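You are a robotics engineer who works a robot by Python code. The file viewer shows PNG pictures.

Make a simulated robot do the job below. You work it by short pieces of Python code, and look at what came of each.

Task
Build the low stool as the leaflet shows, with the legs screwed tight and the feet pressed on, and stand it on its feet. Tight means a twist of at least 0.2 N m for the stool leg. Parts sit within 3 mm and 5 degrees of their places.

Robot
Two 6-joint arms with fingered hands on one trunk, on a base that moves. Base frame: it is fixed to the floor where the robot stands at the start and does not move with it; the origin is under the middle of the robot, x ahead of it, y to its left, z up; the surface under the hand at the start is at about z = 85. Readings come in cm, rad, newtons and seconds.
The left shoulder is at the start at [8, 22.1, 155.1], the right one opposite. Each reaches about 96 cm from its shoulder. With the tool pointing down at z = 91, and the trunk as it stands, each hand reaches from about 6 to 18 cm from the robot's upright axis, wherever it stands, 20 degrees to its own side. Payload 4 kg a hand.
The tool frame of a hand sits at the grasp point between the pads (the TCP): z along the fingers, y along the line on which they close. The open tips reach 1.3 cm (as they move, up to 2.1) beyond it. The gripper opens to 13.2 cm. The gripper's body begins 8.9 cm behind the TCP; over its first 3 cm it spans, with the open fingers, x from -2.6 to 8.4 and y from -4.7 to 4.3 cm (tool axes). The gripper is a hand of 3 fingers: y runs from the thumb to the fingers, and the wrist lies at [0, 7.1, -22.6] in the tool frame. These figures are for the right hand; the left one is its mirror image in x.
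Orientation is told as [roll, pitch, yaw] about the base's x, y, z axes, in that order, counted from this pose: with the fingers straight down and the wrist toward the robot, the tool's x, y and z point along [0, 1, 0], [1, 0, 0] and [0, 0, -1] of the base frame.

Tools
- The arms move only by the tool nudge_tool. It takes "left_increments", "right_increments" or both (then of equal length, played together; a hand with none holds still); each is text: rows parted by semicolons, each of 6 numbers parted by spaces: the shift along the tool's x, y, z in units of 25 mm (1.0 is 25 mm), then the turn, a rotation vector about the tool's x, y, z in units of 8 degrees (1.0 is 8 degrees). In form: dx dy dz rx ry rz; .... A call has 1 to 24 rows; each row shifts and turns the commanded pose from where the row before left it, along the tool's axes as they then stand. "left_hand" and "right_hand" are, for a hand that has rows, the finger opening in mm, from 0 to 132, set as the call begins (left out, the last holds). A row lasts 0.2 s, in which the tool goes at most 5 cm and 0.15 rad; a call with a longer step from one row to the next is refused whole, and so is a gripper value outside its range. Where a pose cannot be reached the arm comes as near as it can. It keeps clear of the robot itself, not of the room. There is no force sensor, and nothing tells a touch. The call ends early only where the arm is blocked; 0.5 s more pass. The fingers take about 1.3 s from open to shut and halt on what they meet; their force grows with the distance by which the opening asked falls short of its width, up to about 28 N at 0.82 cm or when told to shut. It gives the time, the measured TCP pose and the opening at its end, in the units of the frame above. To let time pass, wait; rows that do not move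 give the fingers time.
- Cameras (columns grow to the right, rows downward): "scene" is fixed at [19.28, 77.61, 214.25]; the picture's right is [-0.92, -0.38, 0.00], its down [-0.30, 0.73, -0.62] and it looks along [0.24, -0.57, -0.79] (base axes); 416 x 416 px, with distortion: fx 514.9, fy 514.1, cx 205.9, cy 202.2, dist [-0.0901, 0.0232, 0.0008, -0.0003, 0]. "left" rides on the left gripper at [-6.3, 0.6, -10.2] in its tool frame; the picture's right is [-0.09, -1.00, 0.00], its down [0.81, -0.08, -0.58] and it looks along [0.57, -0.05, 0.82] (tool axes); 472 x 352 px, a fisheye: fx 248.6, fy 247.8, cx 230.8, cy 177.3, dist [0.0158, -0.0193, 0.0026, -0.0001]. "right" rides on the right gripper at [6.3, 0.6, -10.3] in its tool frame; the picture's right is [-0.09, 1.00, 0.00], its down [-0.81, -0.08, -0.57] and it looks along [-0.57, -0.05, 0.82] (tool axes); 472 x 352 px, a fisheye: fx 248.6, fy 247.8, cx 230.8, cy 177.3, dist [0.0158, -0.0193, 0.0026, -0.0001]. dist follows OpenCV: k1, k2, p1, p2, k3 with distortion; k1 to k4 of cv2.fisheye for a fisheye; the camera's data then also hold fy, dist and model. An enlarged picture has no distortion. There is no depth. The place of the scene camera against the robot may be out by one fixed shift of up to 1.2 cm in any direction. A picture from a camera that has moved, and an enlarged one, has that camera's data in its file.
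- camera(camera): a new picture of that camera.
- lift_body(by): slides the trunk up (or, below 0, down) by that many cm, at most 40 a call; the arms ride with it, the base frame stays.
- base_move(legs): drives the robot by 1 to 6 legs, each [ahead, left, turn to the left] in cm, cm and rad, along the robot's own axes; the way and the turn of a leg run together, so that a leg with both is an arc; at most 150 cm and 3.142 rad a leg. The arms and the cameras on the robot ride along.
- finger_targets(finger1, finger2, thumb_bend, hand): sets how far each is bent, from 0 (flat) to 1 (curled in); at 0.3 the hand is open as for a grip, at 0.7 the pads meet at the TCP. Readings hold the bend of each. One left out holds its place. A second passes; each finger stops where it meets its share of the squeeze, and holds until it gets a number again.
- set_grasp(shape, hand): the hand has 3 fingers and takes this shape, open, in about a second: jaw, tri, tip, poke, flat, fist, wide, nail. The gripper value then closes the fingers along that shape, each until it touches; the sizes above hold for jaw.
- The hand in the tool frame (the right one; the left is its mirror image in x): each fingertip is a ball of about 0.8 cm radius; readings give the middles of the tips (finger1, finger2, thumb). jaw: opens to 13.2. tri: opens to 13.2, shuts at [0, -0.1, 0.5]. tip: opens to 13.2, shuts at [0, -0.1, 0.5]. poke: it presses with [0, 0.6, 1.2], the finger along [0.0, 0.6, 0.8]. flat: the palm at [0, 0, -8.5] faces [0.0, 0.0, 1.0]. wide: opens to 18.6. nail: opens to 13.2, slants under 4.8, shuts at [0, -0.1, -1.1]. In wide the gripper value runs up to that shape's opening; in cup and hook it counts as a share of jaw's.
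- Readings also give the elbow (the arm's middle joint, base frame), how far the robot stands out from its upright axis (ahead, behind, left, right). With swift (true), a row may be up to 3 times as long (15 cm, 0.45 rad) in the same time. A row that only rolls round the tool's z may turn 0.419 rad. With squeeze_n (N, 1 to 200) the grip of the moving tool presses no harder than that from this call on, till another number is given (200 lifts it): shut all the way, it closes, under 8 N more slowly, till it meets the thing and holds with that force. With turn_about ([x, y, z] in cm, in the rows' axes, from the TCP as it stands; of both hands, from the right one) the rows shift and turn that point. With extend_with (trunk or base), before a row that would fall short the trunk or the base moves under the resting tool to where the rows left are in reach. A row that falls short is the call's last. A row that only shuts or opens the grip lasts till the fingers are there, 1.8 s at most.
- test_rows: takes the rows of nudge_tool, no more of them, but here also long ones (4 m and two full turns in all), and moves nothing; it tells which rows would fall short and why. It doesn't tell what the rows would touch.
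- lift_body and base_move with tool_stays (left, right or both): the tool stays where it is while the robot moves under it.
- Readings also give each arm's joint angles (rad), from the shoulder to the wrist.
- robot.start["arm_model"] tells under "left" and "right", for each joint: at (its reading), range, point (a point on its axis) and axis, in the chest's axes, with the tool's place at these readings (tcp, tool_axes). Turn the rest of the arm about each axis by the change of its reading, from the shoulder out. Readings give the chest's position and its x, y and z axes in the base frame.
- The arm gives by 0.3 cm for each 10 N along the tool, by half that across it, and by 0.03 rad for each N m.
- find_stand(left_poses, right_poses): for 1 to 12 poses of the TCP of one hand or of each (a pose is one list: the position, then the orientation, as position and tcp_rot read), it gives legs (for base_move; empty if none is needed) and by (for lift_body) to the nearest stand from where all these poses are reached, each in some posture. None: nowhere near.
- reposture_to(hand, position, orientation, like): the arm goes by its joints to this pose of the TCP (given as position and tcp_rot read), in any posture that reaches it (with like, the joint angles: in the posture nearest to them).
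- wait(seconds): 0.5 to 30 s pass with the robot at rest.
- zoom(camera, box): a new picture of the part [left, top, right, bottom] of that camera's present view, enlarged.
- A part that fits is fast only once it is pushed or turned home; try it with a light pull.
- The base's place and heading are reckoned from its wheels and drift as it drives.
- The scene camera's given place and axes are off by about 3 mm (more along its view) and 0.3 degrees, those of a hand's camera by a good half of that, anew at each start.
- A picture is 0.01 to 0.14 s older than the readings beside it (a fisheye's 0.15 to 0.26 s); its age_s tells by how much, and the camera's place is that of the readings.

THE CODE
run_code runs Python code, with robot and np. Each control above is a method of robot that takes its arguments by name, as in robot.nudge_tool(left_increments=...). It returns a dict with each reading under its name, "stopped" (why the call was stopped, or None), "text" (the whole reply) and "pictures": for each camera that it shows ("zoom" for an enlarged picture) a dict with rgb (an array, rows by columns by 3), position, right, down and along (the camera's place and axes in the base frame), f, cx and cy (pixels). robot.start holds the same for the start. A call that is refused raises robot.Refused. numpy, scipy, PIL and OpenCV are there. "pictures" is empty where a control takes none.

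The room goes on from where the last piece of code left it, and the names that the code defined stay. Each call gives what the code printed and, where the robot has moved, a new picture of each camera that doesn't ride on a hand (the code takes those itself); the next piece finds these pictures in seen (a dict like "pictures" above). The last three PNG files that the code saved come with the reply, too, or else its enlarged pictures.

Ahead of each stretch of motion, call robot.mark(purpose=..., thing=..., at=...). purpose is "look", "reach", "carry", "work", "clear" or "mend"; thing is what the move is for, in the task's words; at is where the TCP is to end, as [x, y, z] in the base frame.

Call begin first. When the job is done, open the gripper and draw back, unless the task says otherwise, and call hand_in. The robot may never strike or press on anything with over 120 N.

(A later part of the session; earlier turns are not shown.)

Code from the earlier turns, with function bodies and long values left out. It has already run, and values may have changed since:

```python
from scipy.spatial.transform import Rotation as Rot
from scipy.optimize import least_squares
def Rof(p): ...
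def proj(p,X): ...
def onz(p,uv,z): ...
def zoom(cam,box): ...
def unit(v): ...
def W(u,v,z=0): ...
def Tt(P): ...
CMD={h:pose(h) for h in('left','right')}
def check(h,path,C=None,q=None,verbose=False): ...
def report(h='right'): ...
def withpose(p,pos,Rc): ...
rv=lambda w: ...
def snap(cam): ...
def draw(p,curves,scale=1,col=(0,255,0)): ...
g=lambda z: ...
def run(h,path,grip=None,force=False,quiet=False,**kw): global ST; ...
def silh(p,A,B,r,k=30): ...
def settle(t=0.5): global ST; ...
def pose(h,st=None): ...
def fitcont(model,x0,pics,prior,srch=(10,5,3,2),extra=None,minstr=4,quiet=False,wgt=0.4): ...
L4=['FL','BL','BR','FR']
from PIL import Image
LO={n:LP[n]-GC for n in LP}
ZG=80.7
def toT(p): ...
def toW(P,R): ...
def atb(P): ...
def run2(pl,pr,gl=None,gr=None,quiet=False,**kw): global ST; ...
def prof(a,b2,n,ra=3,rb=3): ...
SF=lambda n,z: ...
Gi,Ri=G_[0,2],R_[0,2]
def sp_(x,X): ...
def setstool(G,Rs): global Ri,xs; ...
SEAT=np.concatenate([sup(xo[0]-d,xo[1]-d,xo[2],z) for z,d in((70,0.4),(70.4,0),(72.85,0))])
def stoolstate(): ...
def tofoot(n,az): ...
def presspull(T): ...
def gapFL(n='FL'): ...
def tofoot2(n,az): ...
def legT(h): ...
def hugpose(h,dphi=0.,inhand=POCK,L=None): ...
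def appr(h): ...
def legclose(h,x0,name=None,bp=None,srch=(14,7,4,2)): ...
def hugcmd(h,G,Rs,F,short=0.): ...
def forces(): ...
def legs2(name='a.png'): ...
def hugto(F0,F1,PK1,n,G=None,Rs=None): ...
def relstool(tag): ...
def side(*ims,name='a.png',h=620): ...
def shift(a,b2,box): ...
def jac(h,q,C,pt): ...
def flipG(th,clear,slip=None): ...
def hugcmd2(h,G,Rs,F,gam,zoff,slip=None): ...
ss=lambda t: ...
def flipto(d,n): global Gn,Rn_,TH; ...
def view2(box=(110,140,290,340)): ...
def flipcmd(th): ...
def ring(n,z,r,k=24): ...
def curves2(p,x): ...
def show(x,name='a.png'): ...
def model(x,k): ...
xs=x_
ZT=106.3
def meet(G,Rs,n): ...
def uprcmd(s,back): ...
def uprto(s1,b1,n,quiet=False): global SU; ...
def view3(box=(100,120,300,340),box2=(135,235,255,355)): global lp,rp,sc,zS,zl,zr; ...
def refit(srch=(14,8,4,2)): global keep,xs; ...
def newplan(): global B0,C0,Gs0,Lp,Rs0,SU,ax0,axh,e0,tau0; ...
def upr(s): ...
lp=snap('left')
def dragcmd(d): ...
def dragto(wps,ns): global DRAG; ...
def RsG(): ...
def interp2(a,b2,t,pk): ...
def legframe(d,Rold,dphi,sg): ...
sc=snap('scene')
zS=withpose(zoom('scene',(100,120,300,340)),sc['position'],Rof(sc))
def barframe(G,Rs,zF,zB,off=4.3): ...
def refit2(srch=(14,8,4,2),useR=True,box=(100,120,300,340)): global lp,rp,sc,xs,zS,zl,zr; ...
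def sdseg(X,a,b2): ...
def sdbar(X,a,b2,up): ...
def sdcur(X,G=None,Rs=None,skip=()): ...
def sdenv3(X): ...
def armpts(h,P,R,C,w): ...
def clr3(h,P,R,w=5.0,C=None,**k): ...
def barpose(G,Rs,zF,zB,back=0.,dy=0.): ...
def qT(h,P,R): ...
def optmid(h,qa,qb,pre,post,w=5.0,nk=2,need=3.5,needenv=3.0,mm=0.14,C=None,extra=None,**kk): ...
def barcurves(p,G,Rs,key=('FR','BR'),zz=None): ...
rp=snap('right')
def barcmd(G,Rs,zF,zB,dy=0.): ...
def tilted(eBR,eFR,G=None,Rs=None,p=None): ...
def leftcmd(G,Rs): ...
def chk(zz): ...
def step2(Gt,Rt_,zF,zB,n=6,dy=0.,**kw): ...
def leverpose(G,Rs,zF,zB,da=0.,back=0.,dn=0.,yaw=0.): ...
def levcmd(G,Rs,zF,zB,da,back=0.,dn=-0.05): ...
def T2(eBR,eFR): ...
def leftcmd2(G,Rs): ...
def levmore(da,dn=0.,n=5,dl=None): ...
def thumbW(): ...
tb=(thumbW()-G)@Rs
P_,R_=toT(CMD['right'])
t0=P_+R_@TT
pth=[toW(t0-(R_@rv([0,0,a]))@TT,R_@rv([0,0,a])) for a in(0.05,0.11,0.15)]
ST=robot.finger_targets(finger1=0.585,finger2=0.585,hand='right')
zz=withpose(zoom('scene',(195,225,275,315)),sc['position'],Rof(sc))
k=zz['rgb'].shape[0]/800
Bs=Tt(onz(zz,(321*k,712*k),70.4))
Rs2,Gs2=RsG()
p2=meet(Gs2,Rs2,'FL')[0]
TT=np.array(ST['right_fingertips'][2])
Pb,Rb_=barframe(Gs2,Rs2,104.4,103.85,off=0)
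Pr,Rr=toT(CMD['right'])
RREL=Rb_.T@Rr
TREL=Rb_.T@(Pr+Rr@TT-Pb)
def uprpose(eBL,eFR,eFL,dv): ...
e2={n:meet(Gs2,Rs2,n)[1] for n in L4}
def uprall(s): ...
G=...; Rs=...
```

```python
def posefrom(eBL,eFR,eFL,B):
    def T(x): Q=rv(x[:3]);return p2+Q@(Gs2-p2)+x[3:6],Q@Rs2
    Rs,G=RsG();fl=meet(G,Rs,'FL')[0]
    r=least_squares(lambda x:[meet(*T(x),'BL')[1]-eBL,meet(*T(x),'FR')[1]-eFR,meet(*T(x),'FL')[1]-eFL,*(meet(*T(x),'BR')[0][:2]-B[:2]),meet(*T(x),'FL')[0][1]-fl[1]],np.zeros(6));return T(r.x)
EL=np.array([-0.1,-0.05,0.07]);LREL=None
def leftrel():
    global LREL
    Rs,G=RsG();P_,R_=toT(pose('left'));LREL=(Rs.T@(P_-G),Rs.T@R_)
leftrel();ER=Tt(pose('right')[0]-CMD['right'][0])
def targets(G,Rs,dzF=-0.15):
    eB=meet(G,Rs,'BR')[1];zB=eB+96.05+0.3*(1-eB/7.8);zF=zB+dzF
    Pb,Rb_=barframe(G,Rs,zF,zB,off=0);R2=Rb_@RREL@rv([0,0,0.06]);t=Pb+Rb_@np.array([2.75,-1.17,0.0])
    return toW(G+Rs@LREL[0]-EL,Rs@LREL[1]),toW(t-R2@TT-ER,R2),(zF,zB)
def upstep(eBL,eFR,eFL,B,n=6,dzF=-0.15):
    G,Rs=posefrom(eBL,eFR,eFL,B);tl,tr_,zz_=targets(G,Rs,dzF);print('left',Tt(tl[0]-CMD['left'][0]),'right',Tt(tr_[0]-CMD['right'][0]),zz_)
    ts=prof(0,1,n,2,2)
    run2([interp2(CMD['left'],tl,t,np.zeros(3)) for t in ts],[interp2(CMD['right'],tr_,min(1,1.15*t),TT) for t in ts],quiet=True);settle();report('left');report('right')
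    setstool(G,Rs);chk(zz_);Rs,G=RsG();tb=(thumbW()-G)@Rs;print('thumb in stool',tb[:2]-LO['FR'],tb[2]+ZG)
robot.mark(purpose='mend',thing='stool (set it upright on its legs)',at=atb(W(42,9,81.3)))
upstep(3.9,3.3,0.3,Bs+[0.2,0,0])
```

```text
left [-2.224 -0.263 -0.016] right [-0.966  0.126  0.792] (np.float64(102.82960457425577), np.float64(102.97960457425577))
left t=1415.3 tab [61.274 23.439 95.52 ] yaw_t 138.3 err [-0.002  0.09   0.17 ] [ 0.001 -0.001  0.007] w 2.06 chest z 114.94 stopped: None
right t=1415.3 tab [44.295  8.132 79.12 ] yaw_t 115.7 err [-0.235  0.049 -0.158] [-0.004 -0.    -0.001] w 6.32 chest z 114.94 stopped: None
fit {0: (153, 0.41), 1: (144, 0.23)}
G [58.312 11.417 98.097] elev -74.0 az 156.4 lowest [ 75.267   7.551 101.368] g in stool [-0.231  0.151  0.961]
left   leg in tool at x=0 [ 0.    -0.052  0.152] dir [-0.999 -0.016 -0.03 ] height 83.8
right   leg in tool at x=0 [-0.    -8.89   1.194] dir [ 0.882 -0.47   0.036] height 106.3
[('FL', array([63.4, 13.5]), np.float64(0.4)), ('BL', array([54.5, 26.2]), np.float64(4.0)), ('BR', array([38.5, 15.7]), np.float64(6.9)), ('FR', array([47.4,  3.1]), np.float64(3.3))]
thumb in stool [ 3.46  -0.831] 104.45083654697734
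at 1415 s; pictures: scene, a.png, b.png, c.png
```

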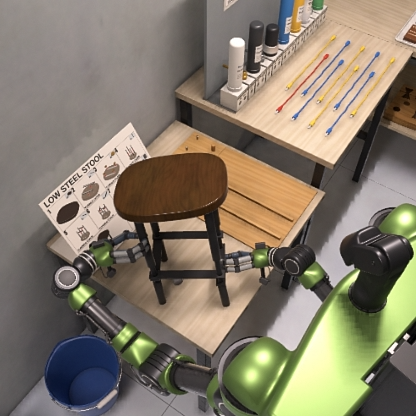

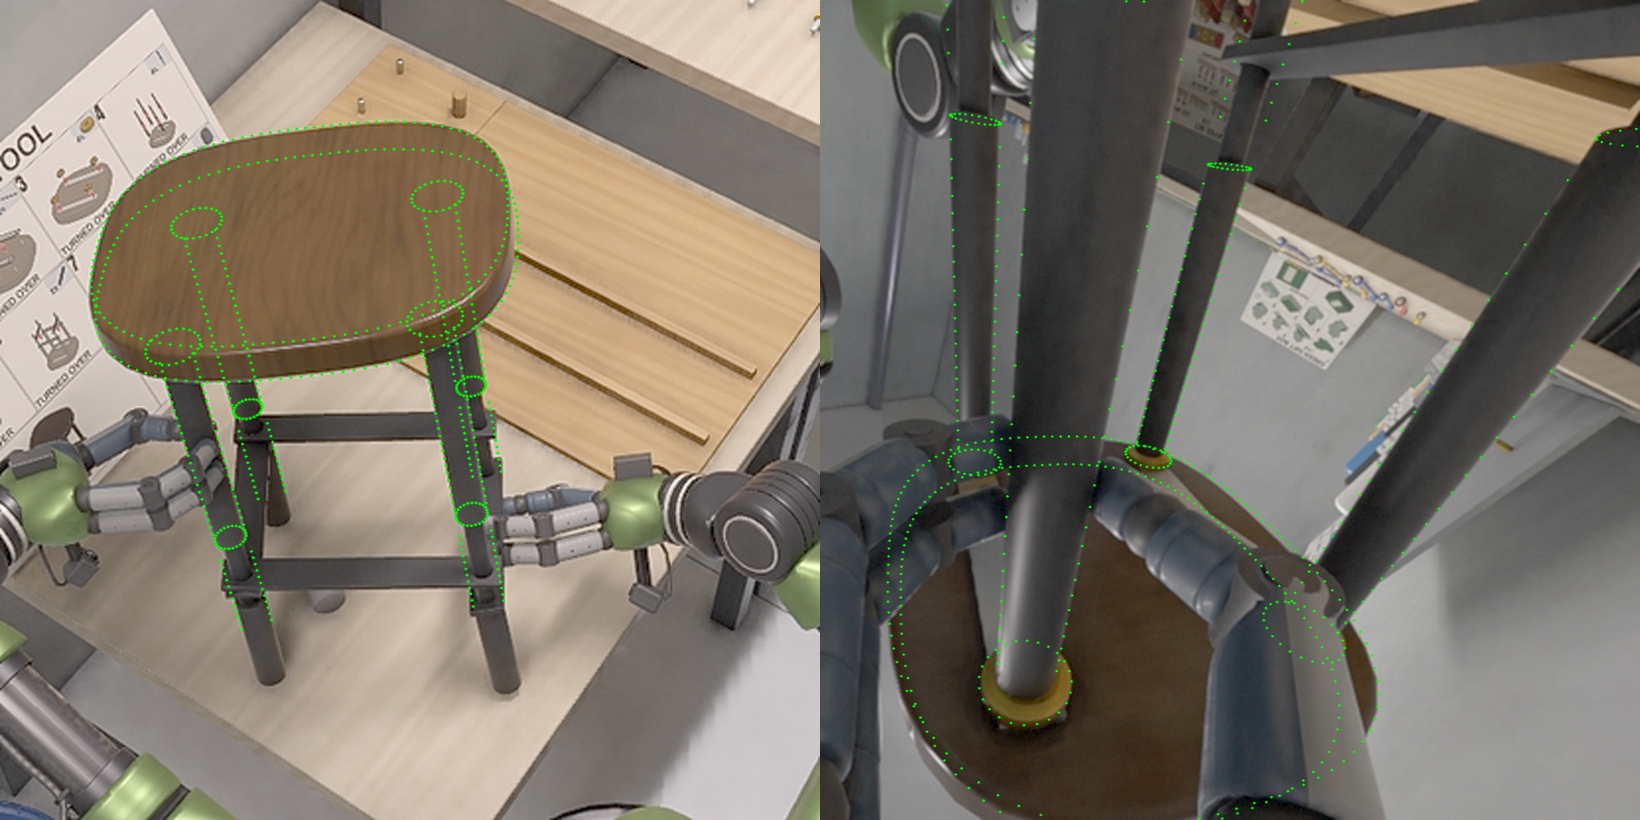

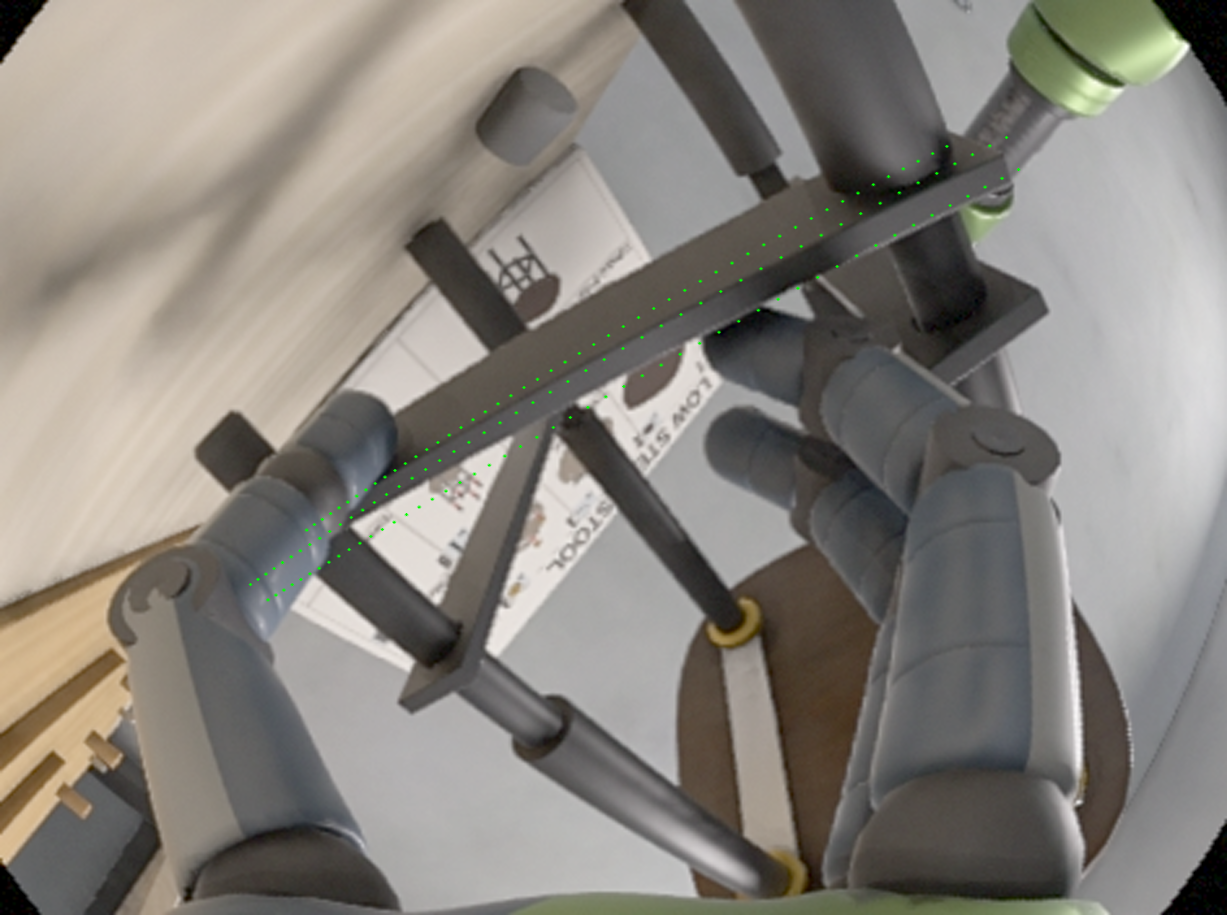

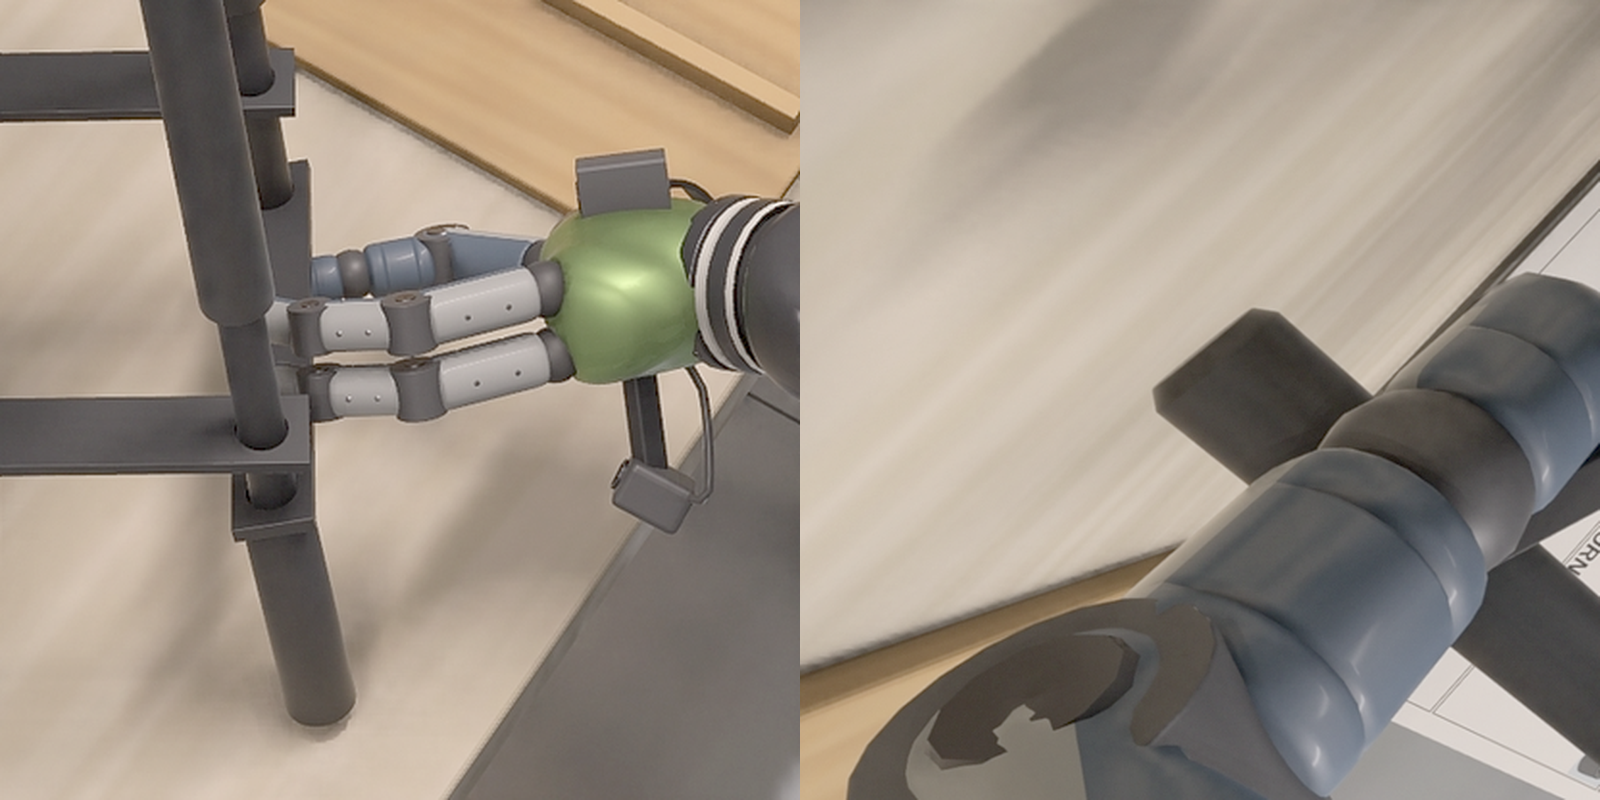

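```python
ER=np.array([-0.22,0.04,-0.15]);EL=np.array([-0.05,0.03,0.12]);leftrel()
Rs,G=RsG();upstep(3.4,1.5,0.22,meet(G,Rs,'BR')[0]+[0.35,0,0],n=7)
```

```text
left [-2.124 -0.461 -0.133] right [ 0.4   -0.641  0.418] (np.float64(100.69340486767827), np.float64(100.84340486767827))
left t=1417.7 tab [58.93  22.756 95.26 ] yaw_t 138.6 err [-0.222 -0.132  0.043] [-0.001 -0.008 -0.005] w 2.06 chest z 114.92 stopped: None
right t=1417.7 tab [44.78   7.417 79.62 ] yaw_t 120.6 err [-0.149 -0.024 -0.076] [ 0.002  0.009 -0.006] w 5.96 chest z 114.92 stopped: None
fit {0: (154, 0.56), 1: (98, 0.52)}
G [55.052 10.54  95.693] elev -78.5 az 109.9 lowest [ 56.938  -5.264 100.549] g in stool [-0.195 -0.044  0.98 ]
left   leg in tool at x=0 [ 0.    -0.101  0.478] dir [-0.99  -0.05  -0.132] height 83.1
right   leg in tool at x=0 [ 0.    -8.583  2.168] dir [ 0.861 -0.484  0.155] height 101.1
[('FL', array([65.4, 14.3]), np.float64(-0.4)), ('BL', array([56.9, 27.2]), np.float64(2.6)), ('BR', array([41.2, 16.6]), np.float64(1.6)), ('FR', array([49.6,  3.8]), np.float64(-1.3))]
thumb in stool [ 3.481 -1.474] 98.82254758764012
at 1418 s; pictures: scene, a.png, b.png, c.png
```

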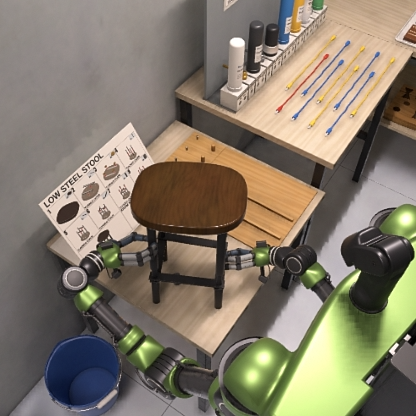

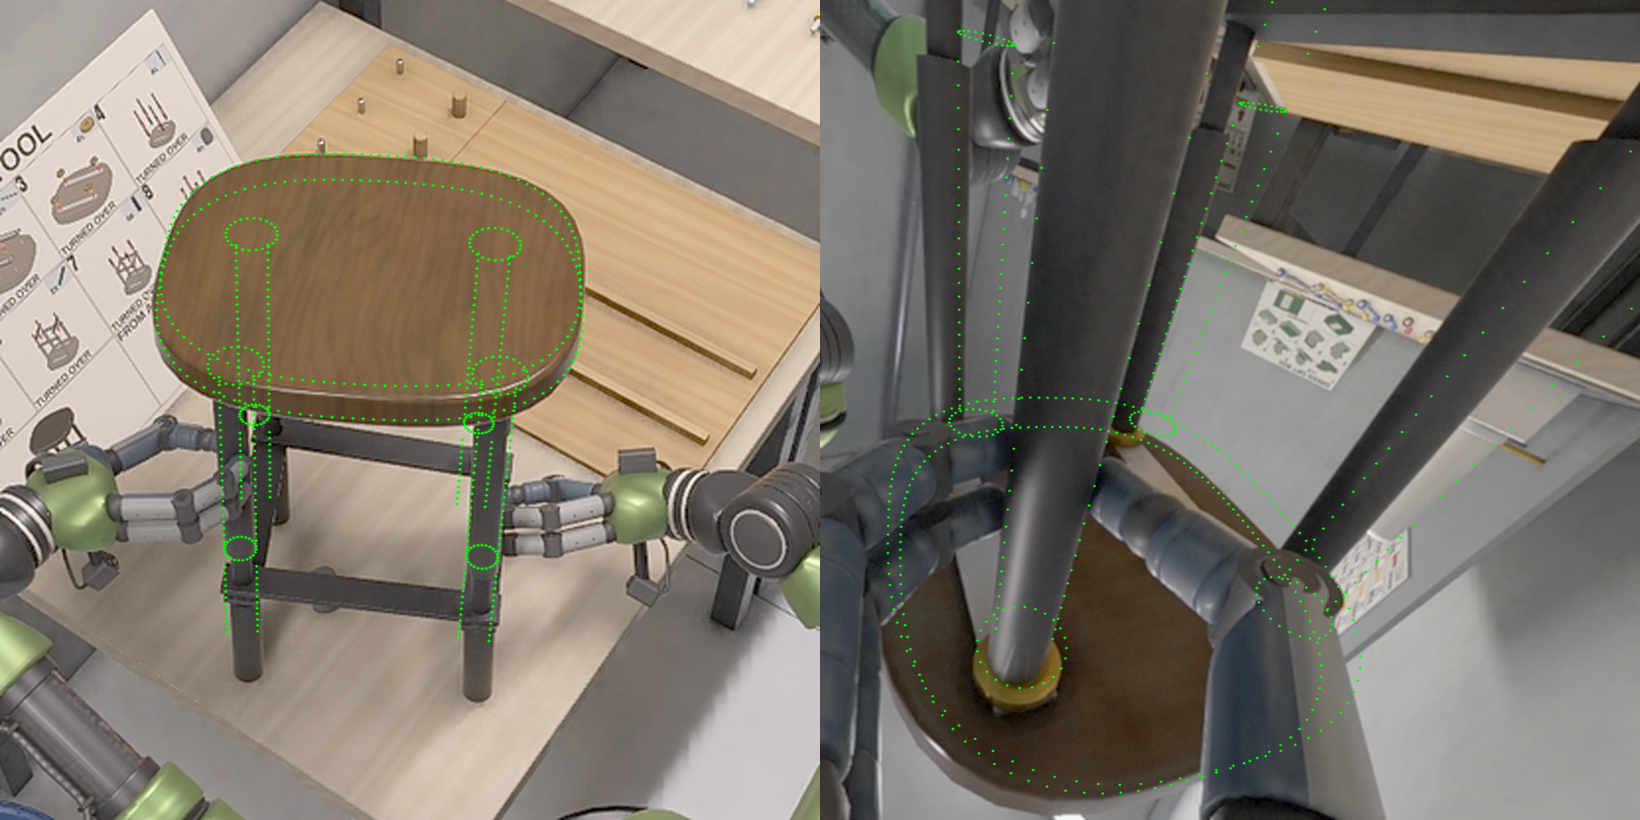

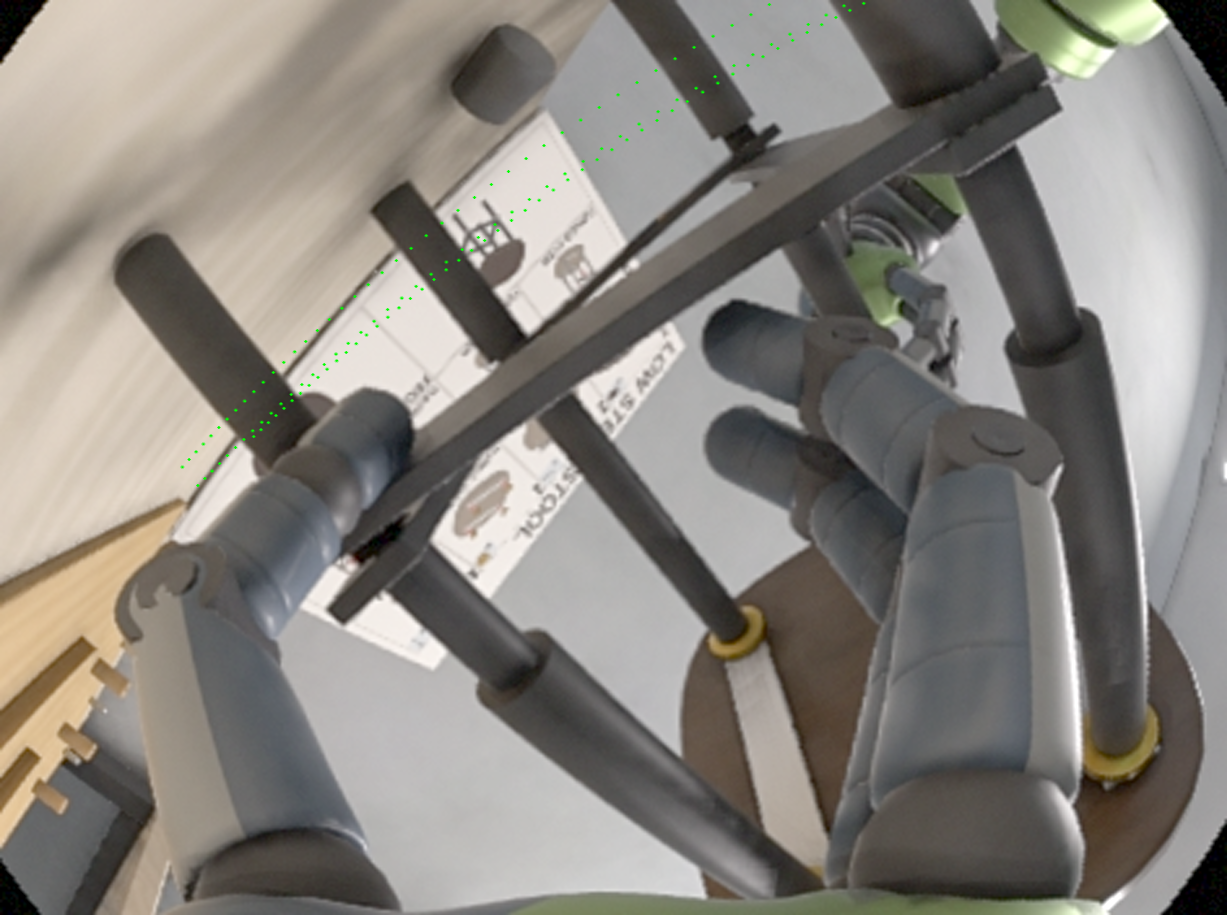

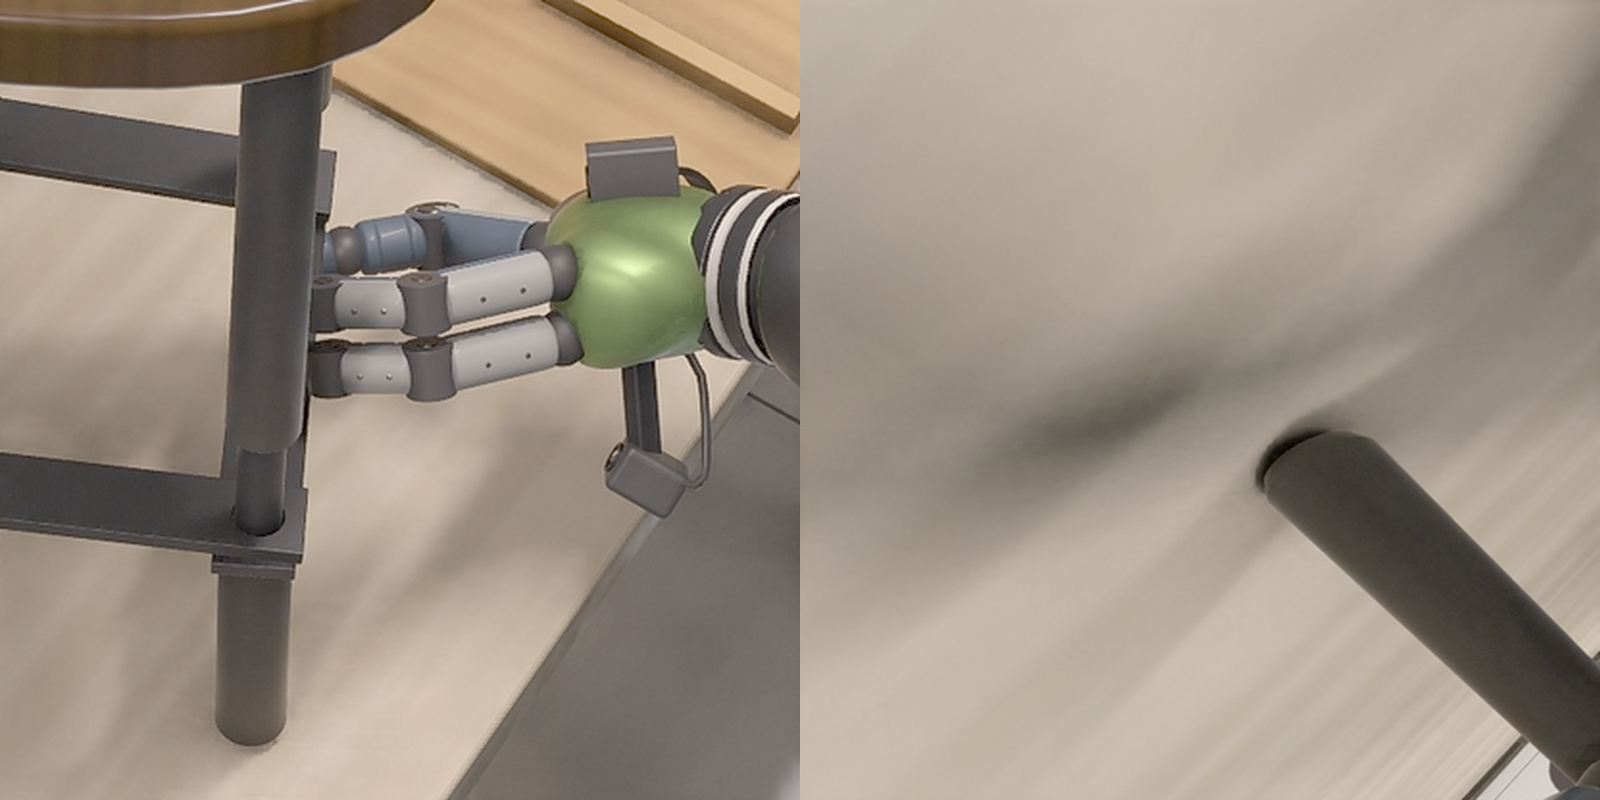

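```python
def fit3(x0,parts,seat=True,srch=(16,10,5,3,2),tips=(),prior=(1,1,1,.05,.05,.05),box=(100,120,300,340),name='a.png'):
    """parts: {cam:[(leg,z0,z1,r),...]}"""
    global xs,sc,zS,lp,rp
    sc=snap('scene');zS=withpose(zoom('scene',box),sc['position'],Rof(sc));lp=snap('left');rp=snap('right');P={'scene':zS,'left':lp,'right':rp}
    cams=list(parts);uv=proj(zS,sp_(x0,SEAT[:120]));keep=np.where(uv[:,1]<uv[:,1].mean()+8)[0]
    def model(x,k):
        p=P[cams[k]];cs=[]
        for n,z0,z1,r in parts[cams[k]]: cs+=silh(p,sp_(x,SF(n,z0))[0],sp_(x,SF(n,z1))[0],r,max(8,int((z1-z0)*2.5)))
        if cams[k]=='scene' and seat: cs.append(sp_(x,SEAT[:120])[keep])
        return cs
    ex=(lambda x:[(sp_(x,SF(n,ZT))[0][2]-z)/0.05 for n,z in tips]) if tips else None
    xs=fitcont(model,x0,[P[c] for c in cams],np.array(prior),srch=srch,minstr=3,extra=ex)
    Rs,G=RsG();print('G',G,'tilt %.1f'%np.degrees(np.arccos(-Rs[2,2])),[(n,meet(G,Rs,n)[0][:2].round(2),round(meet(G,Rs,n)[1],2)) for n in L4])
    Image.fromarray(draw(dict(zS,rgb=g(zS)),curves3(zS,xs),2.2)).save(name)
    Image.fromarray(np.hstack([draw(dict(p,rgb=g(p)),curves3(p,xs),1.7) for p in(lp,rp)])).save('b.png')
def curves3(p,x):
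    cs=[]
    for n in L4:
        cs+=silh(p,sp_(x,SF(n,75))[0],sp_(x,SF(n,93.4))[0],1.24,24)+silh(p,sp_(x,SF(n,94))[0],sp_(x,SF(n,ZT))[0],0.79,14)+[sp_(x,ring(n,93.4,1.24)),sp_(x,ring(n,73.9,2.0))]
    return cs+[sp_(x,SEAT[:120])]
Rs,G=RsG();Pl,Rl=toT(pose('left'));Lg=Pl+Rl@[0,0,0.2]
def f(x):
    G_=x[:3];R_=rv(x[3:6])@Ri;a=G_+R_@SF('BL',83.7)
    return np.r_[(G_+R_@SF('FL',ZT))-[63.6,13.5,70.12],(G_+R_@SF('FR',ZT))[2]-70.12,a-Lg]
x0=least_squares(f,xs).x;print(f(x0))
fit3(x0,{'scene':[('BR',82,92.5,1.24)],'left':[('BL',76,80,1.24),('BL',86,90,1.24),('FL',80,92,1.24)],'right':[('FR',80,92.5,1.24),('FR',101,105.8,0.79),('FL',77,90,1.24),('BR',86,92.5,1.24)]},tips=[('FL',70.12),('FR',70.12)])
Rs,G=RsG();tb=(thumbW()-G)@Rs;print('thumb in stool',tb[:2]-LO['FR'],tb[2]+ZG);stoolstate()
```

```text
[-0.002  0.003  0.009 -0.     0.002 -0.003 -0.009]
fit {0: (116, 0.62), 1: (99, 0.27), 2: (177, 0.24)}
G [54.231 11.237 96.646] tilt 10.1 [('FL', array([63.96, 13.2 ]), np.float64(0.13)), ('BL', array([56.74, 26.68]), np.float64(2.83)), ('BR', array([40.04, 17.68]), np.float64(2.8)), ('FR', array([47.27,  4.25]), np.float64(0.11))]
thumb in stool [ 1.719 -0.112] 99.97132384154509
G [54.231 11.237 96.646] elev -79.9 az 117.9 lowest [ 62.279  -1.209 101.977] g in stool [-0.176  0.002  0.984]
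left   leg in tool at x=0 [0.    0.011 0.104] dir [-0.993 -0.061 -0.099] height 83.5
right   leg in tool at x=0 [ 0.    -6.54   0.484] dir [ 0.856 -0.502  0.126] height 101.0
at 1418 s; pictures: a.png, b.png
```

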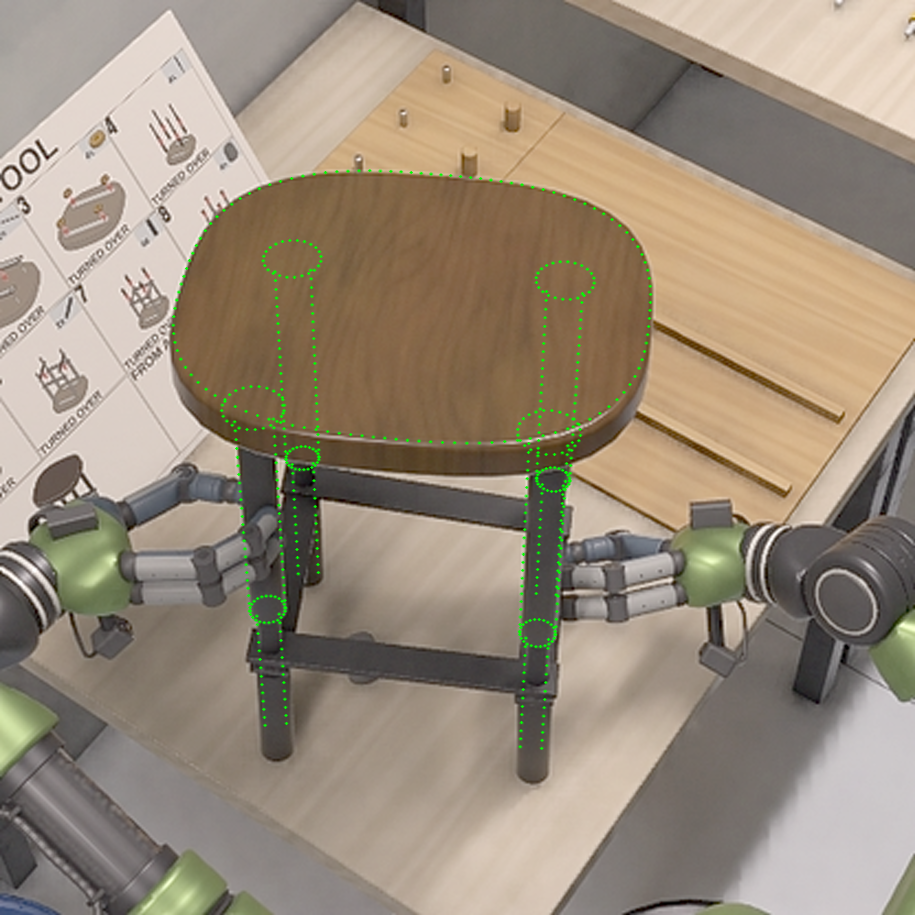

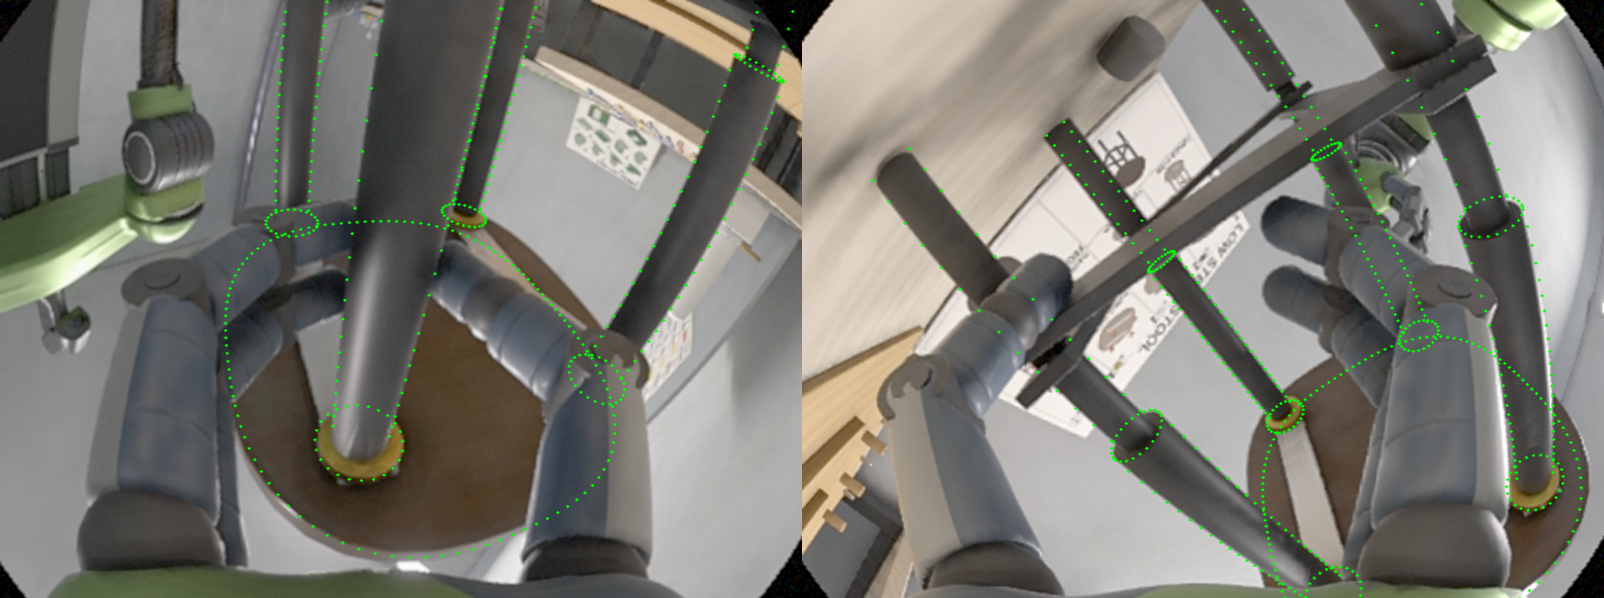

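```python
import inspect
sc=snap('scene');lp=snap('left');rp=snap('right')
Image.fromarray(g(sc)).resize((1040,1040),Image.LANCZOS).save('a.png')
Image.fromarray(np.hstack([g(lp),g(rp)])).resize((1700,634),Image.LANCZOS).save('b.png')
report('left');report('right')
print(EL,ER,TT,LREL)
```

```text
left t=1417.7 tab [58.93  22.756 95.26 ] yaw_t 138.6 err [-0.222 -0.132  0.043] [-0.001 -0.008 -0.005] w 2.06 chest z 114.92 stopped: None
right t=1417.7 tab [44.78   7.417 79.62 ] yaw_t 120.6 err [-0.149 -0.024 -0.076] [ 0.002  0.009 -0.006] w 5.96 chest z 114.92 stopped: None
[-0.05  0.03  0.12] [-0.22  0.04 -0.15] [ 0.01 -4.93  0.41] (array([7.773, 9.496, 3.056]), array([[-0.007,  0.962, -0.274],
       [ 0.033, -0.273, -0.961],
       [-0.999, -0.016, -0.03 ]]))
at 1418 s; pictures: a.png, b.png
```

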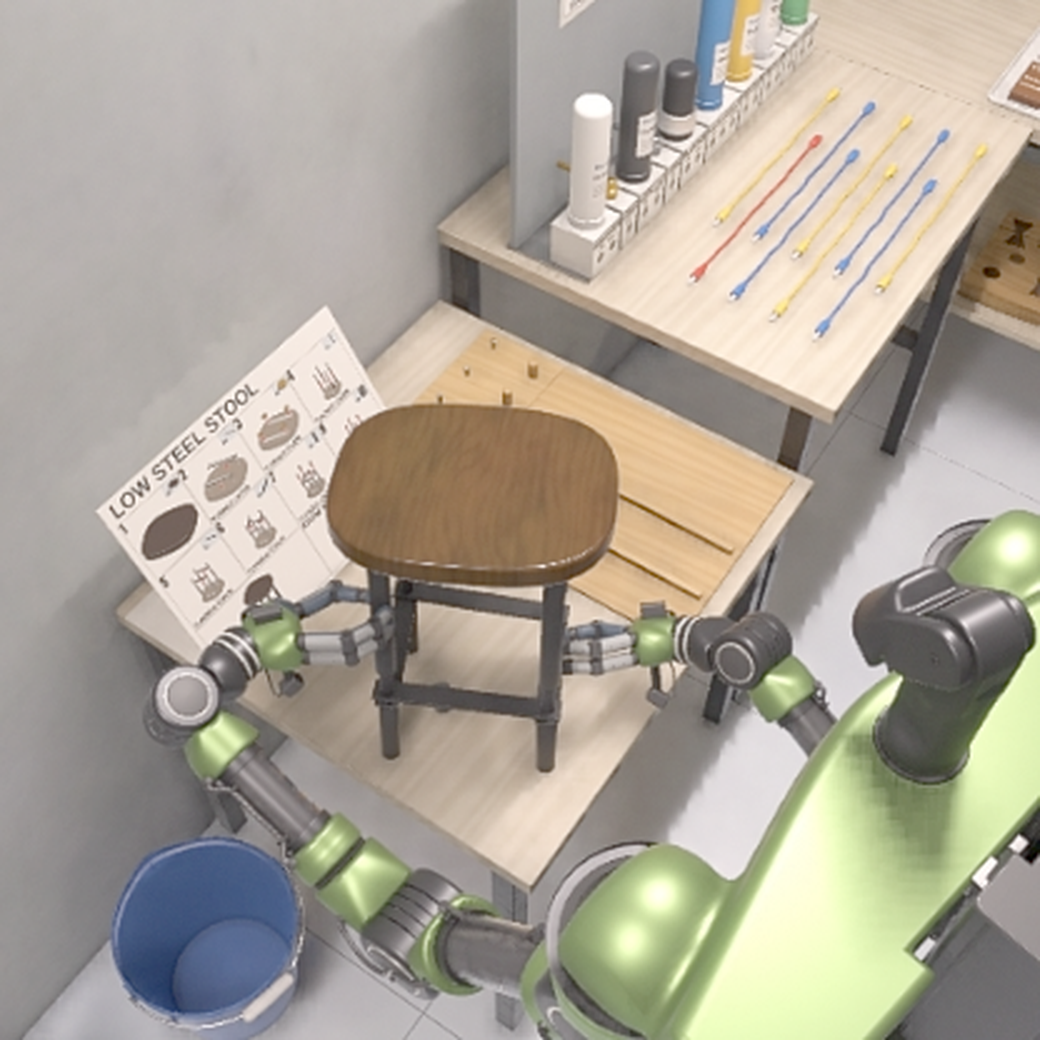

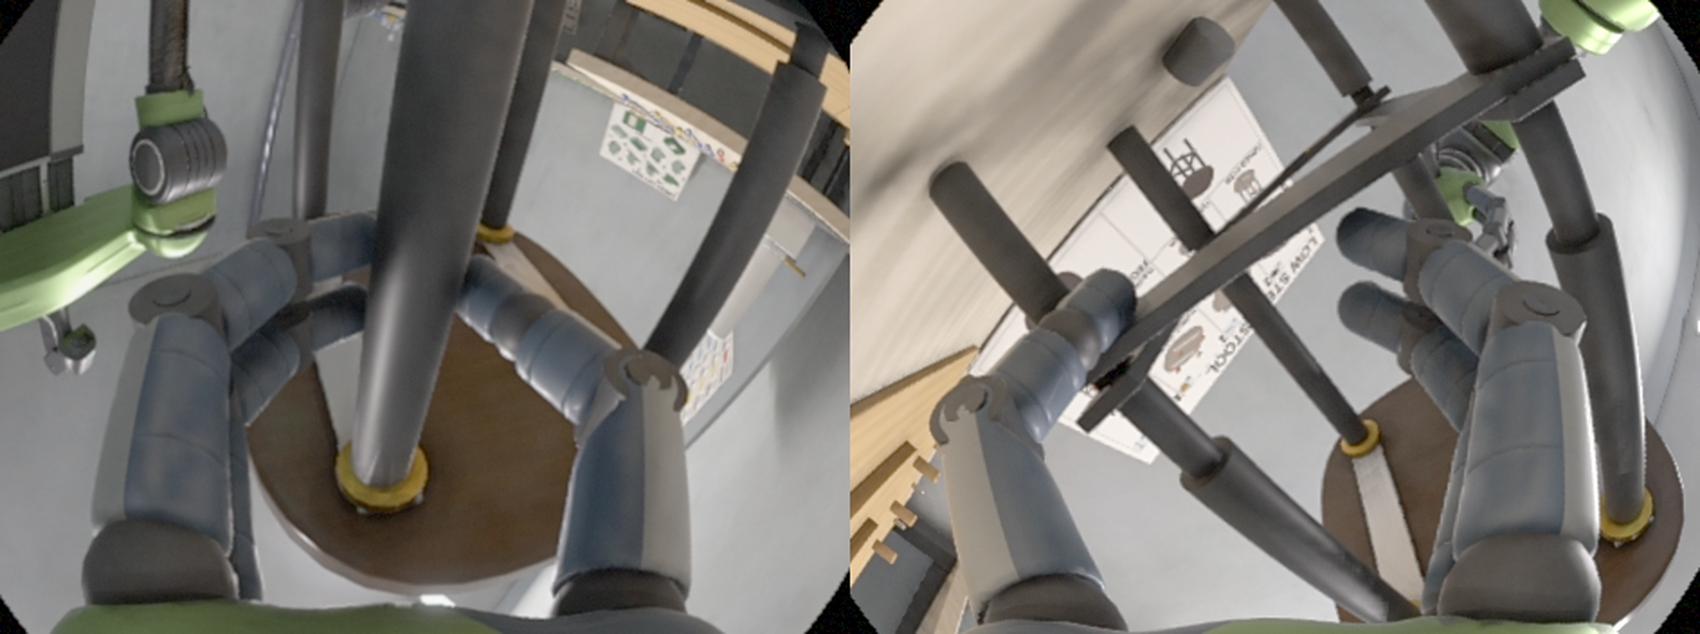

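```python
leftrel()
EL=toT(pose('left'))[0]-toT(CMD['left'])[0];ER=toT(pose('right'))[0]-toT(CMD['right'])[0]
Rs0,G0=RsG()
tFL=G0+Rs0@SF('FL',ZT);tFR=G0+Rs0@SF('FR',ZT);ax=unit(tFL-tFR);print(tFL,tFR)
def piv(a): Q=rv(ax*a);return tFR+Q@(G0-tFR),Q@Rs0
for a in(-0.09,0.09): print(a,[round(meet(*piv(a),n)[1],2) for n in L4])
from scipy.optimize import brentq
a1=brentq(lambda a:meet(*piv(a),'BR')[1]-1.4,-0.3,0.3);a2=brentq(lambda a:meet(*piv(a),'BR')[1]-0.0,-0.3,0.3);print(a1,a2)
for a in(0,a1,a2):
    G,Rs=piv(a);tl,tr_,zz_=targets(G,Rs,0.0);print(a,'left',Tt(tl[0]-CMD['left'][0]),Rot.from_matrix(tl[1]@CMD['left'][1].T).magnitude(),'right',Tt(tr_[0]-CMD['right'][0]),Rot.from_matrix(tr_[1]@CMD['right'][1].T).magnitude(),zz_, check('left',[tl])[0],check('right',[tr_])[0])
```

```text
[63.969 13.184 70.132] [47.277  4.233 70.112]
-0.09 [np.float64(0.13), np.float64(1.45), np.float64(1.42), np.float64(0.11)]
0.09 [np.float64(0.14), np.float64(4.26), np.float64(4.22), np.float64(0.12)]
-0.09156483117885314 -0.18461384690417662
0 left [ 0. -0. -0.] 0.009481452037919374 right [-0.465  1.421  0.079] 0.12758283332357764 (np.float64(99.04284424875301), np.float64(99.04284424875301)) 0.427 0.267
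-0.09156483117885314 left [-1.063  1.985 -1.094] 0.09700321014309855 right [-0.815  2.072  0.882] 0.1669633955314052 (np.float64(97.69615384615383), np.float64(97.69615384615383)) 0.392 0.245
-0.18461384690417662 left [-2.091  3.904 -2.413] 0.18989064591085017 right [-1.264  2.907  1.607] 0.23836826764999272 (np.float64(96.34999999999998), np.float64(96.34999999999998)) 0.296 0.227
at 1418 s; pictures: none, as the robot has not moved
```

```python
def tipsS(P_,R_,G,Rs,h='right'):
    out=[]
    ex=unit(LO['BR']-LO['FR']);ey=unit(LO['FL']-LO['FR'])
    for t in ST[h+'_fingertips']:
        X=(P_+R_@np.array(t)-G)@Rs;d=X[:2]-LO['FR'];out.append([d@ex,d@ey,X[2]+ZG])
    return np.array(out)
P_,R_=toT(pose('right'));print(tipsS(P_,R_,G0,Rs0))
ex3=np.r_[unit(LO['BR']-LO['FR']),0]
def rtarget(G,Rs,s,zt):
    t=G+Rs@(SF('FR',zt)+ex3*s);return t-R_@np.array(ST['right_fingertips'][2]),R_
for a,s,zt in((a1,2.3,98.75),(a2,2.8,97.5)):
    G,Rs=piv(a);Pn,Rn=rtarget(G,Rs,s,zt);print(Pn-P_);print(tipsS(Pn,Rn,G,Rs))
```

```text
[[ 8.658 -0.498 97.337]
 [ 7.52  -0.026 95.252]
 [ 1.721 -0.086 99.971]]
[-0.433  0.979  1.186]
[[ 8.967 -0.416 95.493]
 [ 7.644  0.056 93.52 ]
 [ 2.3   -0.004 98.75 ]]
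[-1.011  2.053  2.246]
[[ 9.135 -0.417 93.637]
 [ 7.634  0.055 91.796]
 [ 2.8   -0.004 97.5  ]]
at 1418 s; pictures: none, as the robot has not moved
```

```python
CL0=toT(CMD['left']);CR0=toT(CMD['right']);PR0=P_.copy()
def lowpose(a,dz=0.0):
    f=a/a2;Q=rv(ax*a);G,Rs=piv(a)
    pl=toW(tFR+Q@(CL0[0]-tFR)+np.array([0,0,dz]),Q@CL0[1])
    Pn,_=rtarget(G,Rs,1.72+(2.8-1.72)*min(1,1.3*f),99.97+(97.55-99.97)*min(1,f))
    return pl,toW(CR0[0]+Pn-PR0,CR0[1])
am=a2*0.62
ps=[lowpose(a) for a in prof(0,am,7,2,2)]
robot.mark(purpose='mend',thing='stool: lower its back legs onto the table',at=[float(v) for v in lowpose(a2)[0][0]])
run2([p[0] for p in ps],[p[1] for p in ps],quiet=True);settle();report('left');report('right')
setstool(*piv(am))
fit3(xs.copy(),{'scene':[('BL',76,81,1.24),('BR',76,92,1.24),('BL',86,92,1.24)],'right':[('FR',78,92,1.24),('FL',77,92,1.24),('FL',99,106,0.79),('FR',102,106,0.79)]},tips=[('FL',70.1),('FR',70.1)])
```

```text
left t=1420.1 tab [57.663 25.378 93.57 ] yaw_t 138.5 err [-0.17   0.027 -0.247] [-0.003 -0.006  0.001] w 2.17 chest z 114.9 stopped: None
right t=1420.1 tab [44.204  8.913 81.15 ] yaw_t 120.9 err [-0.079  0.098  0.01 ] [-0.003  0.003 -0.005] w 6.39 chest z 114.9 stopped: None
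fit {0: (186, 0.49), 1: (183, 0.29)}
G [52.606 14.361 96.085] tilt 3.2 [('FL', array([63.79, 13.34]), np.float64(0.1)), ('BL', array([56.85, 26.72]), np.float64(0.94)), ('BR', array([40.03, 17.93]), np.float64(0.95)), ('FR', array([46.99,  4.6 ]), np.float64(0.11))]
at 1420 s; pictures: scene, a.png, b.png
```

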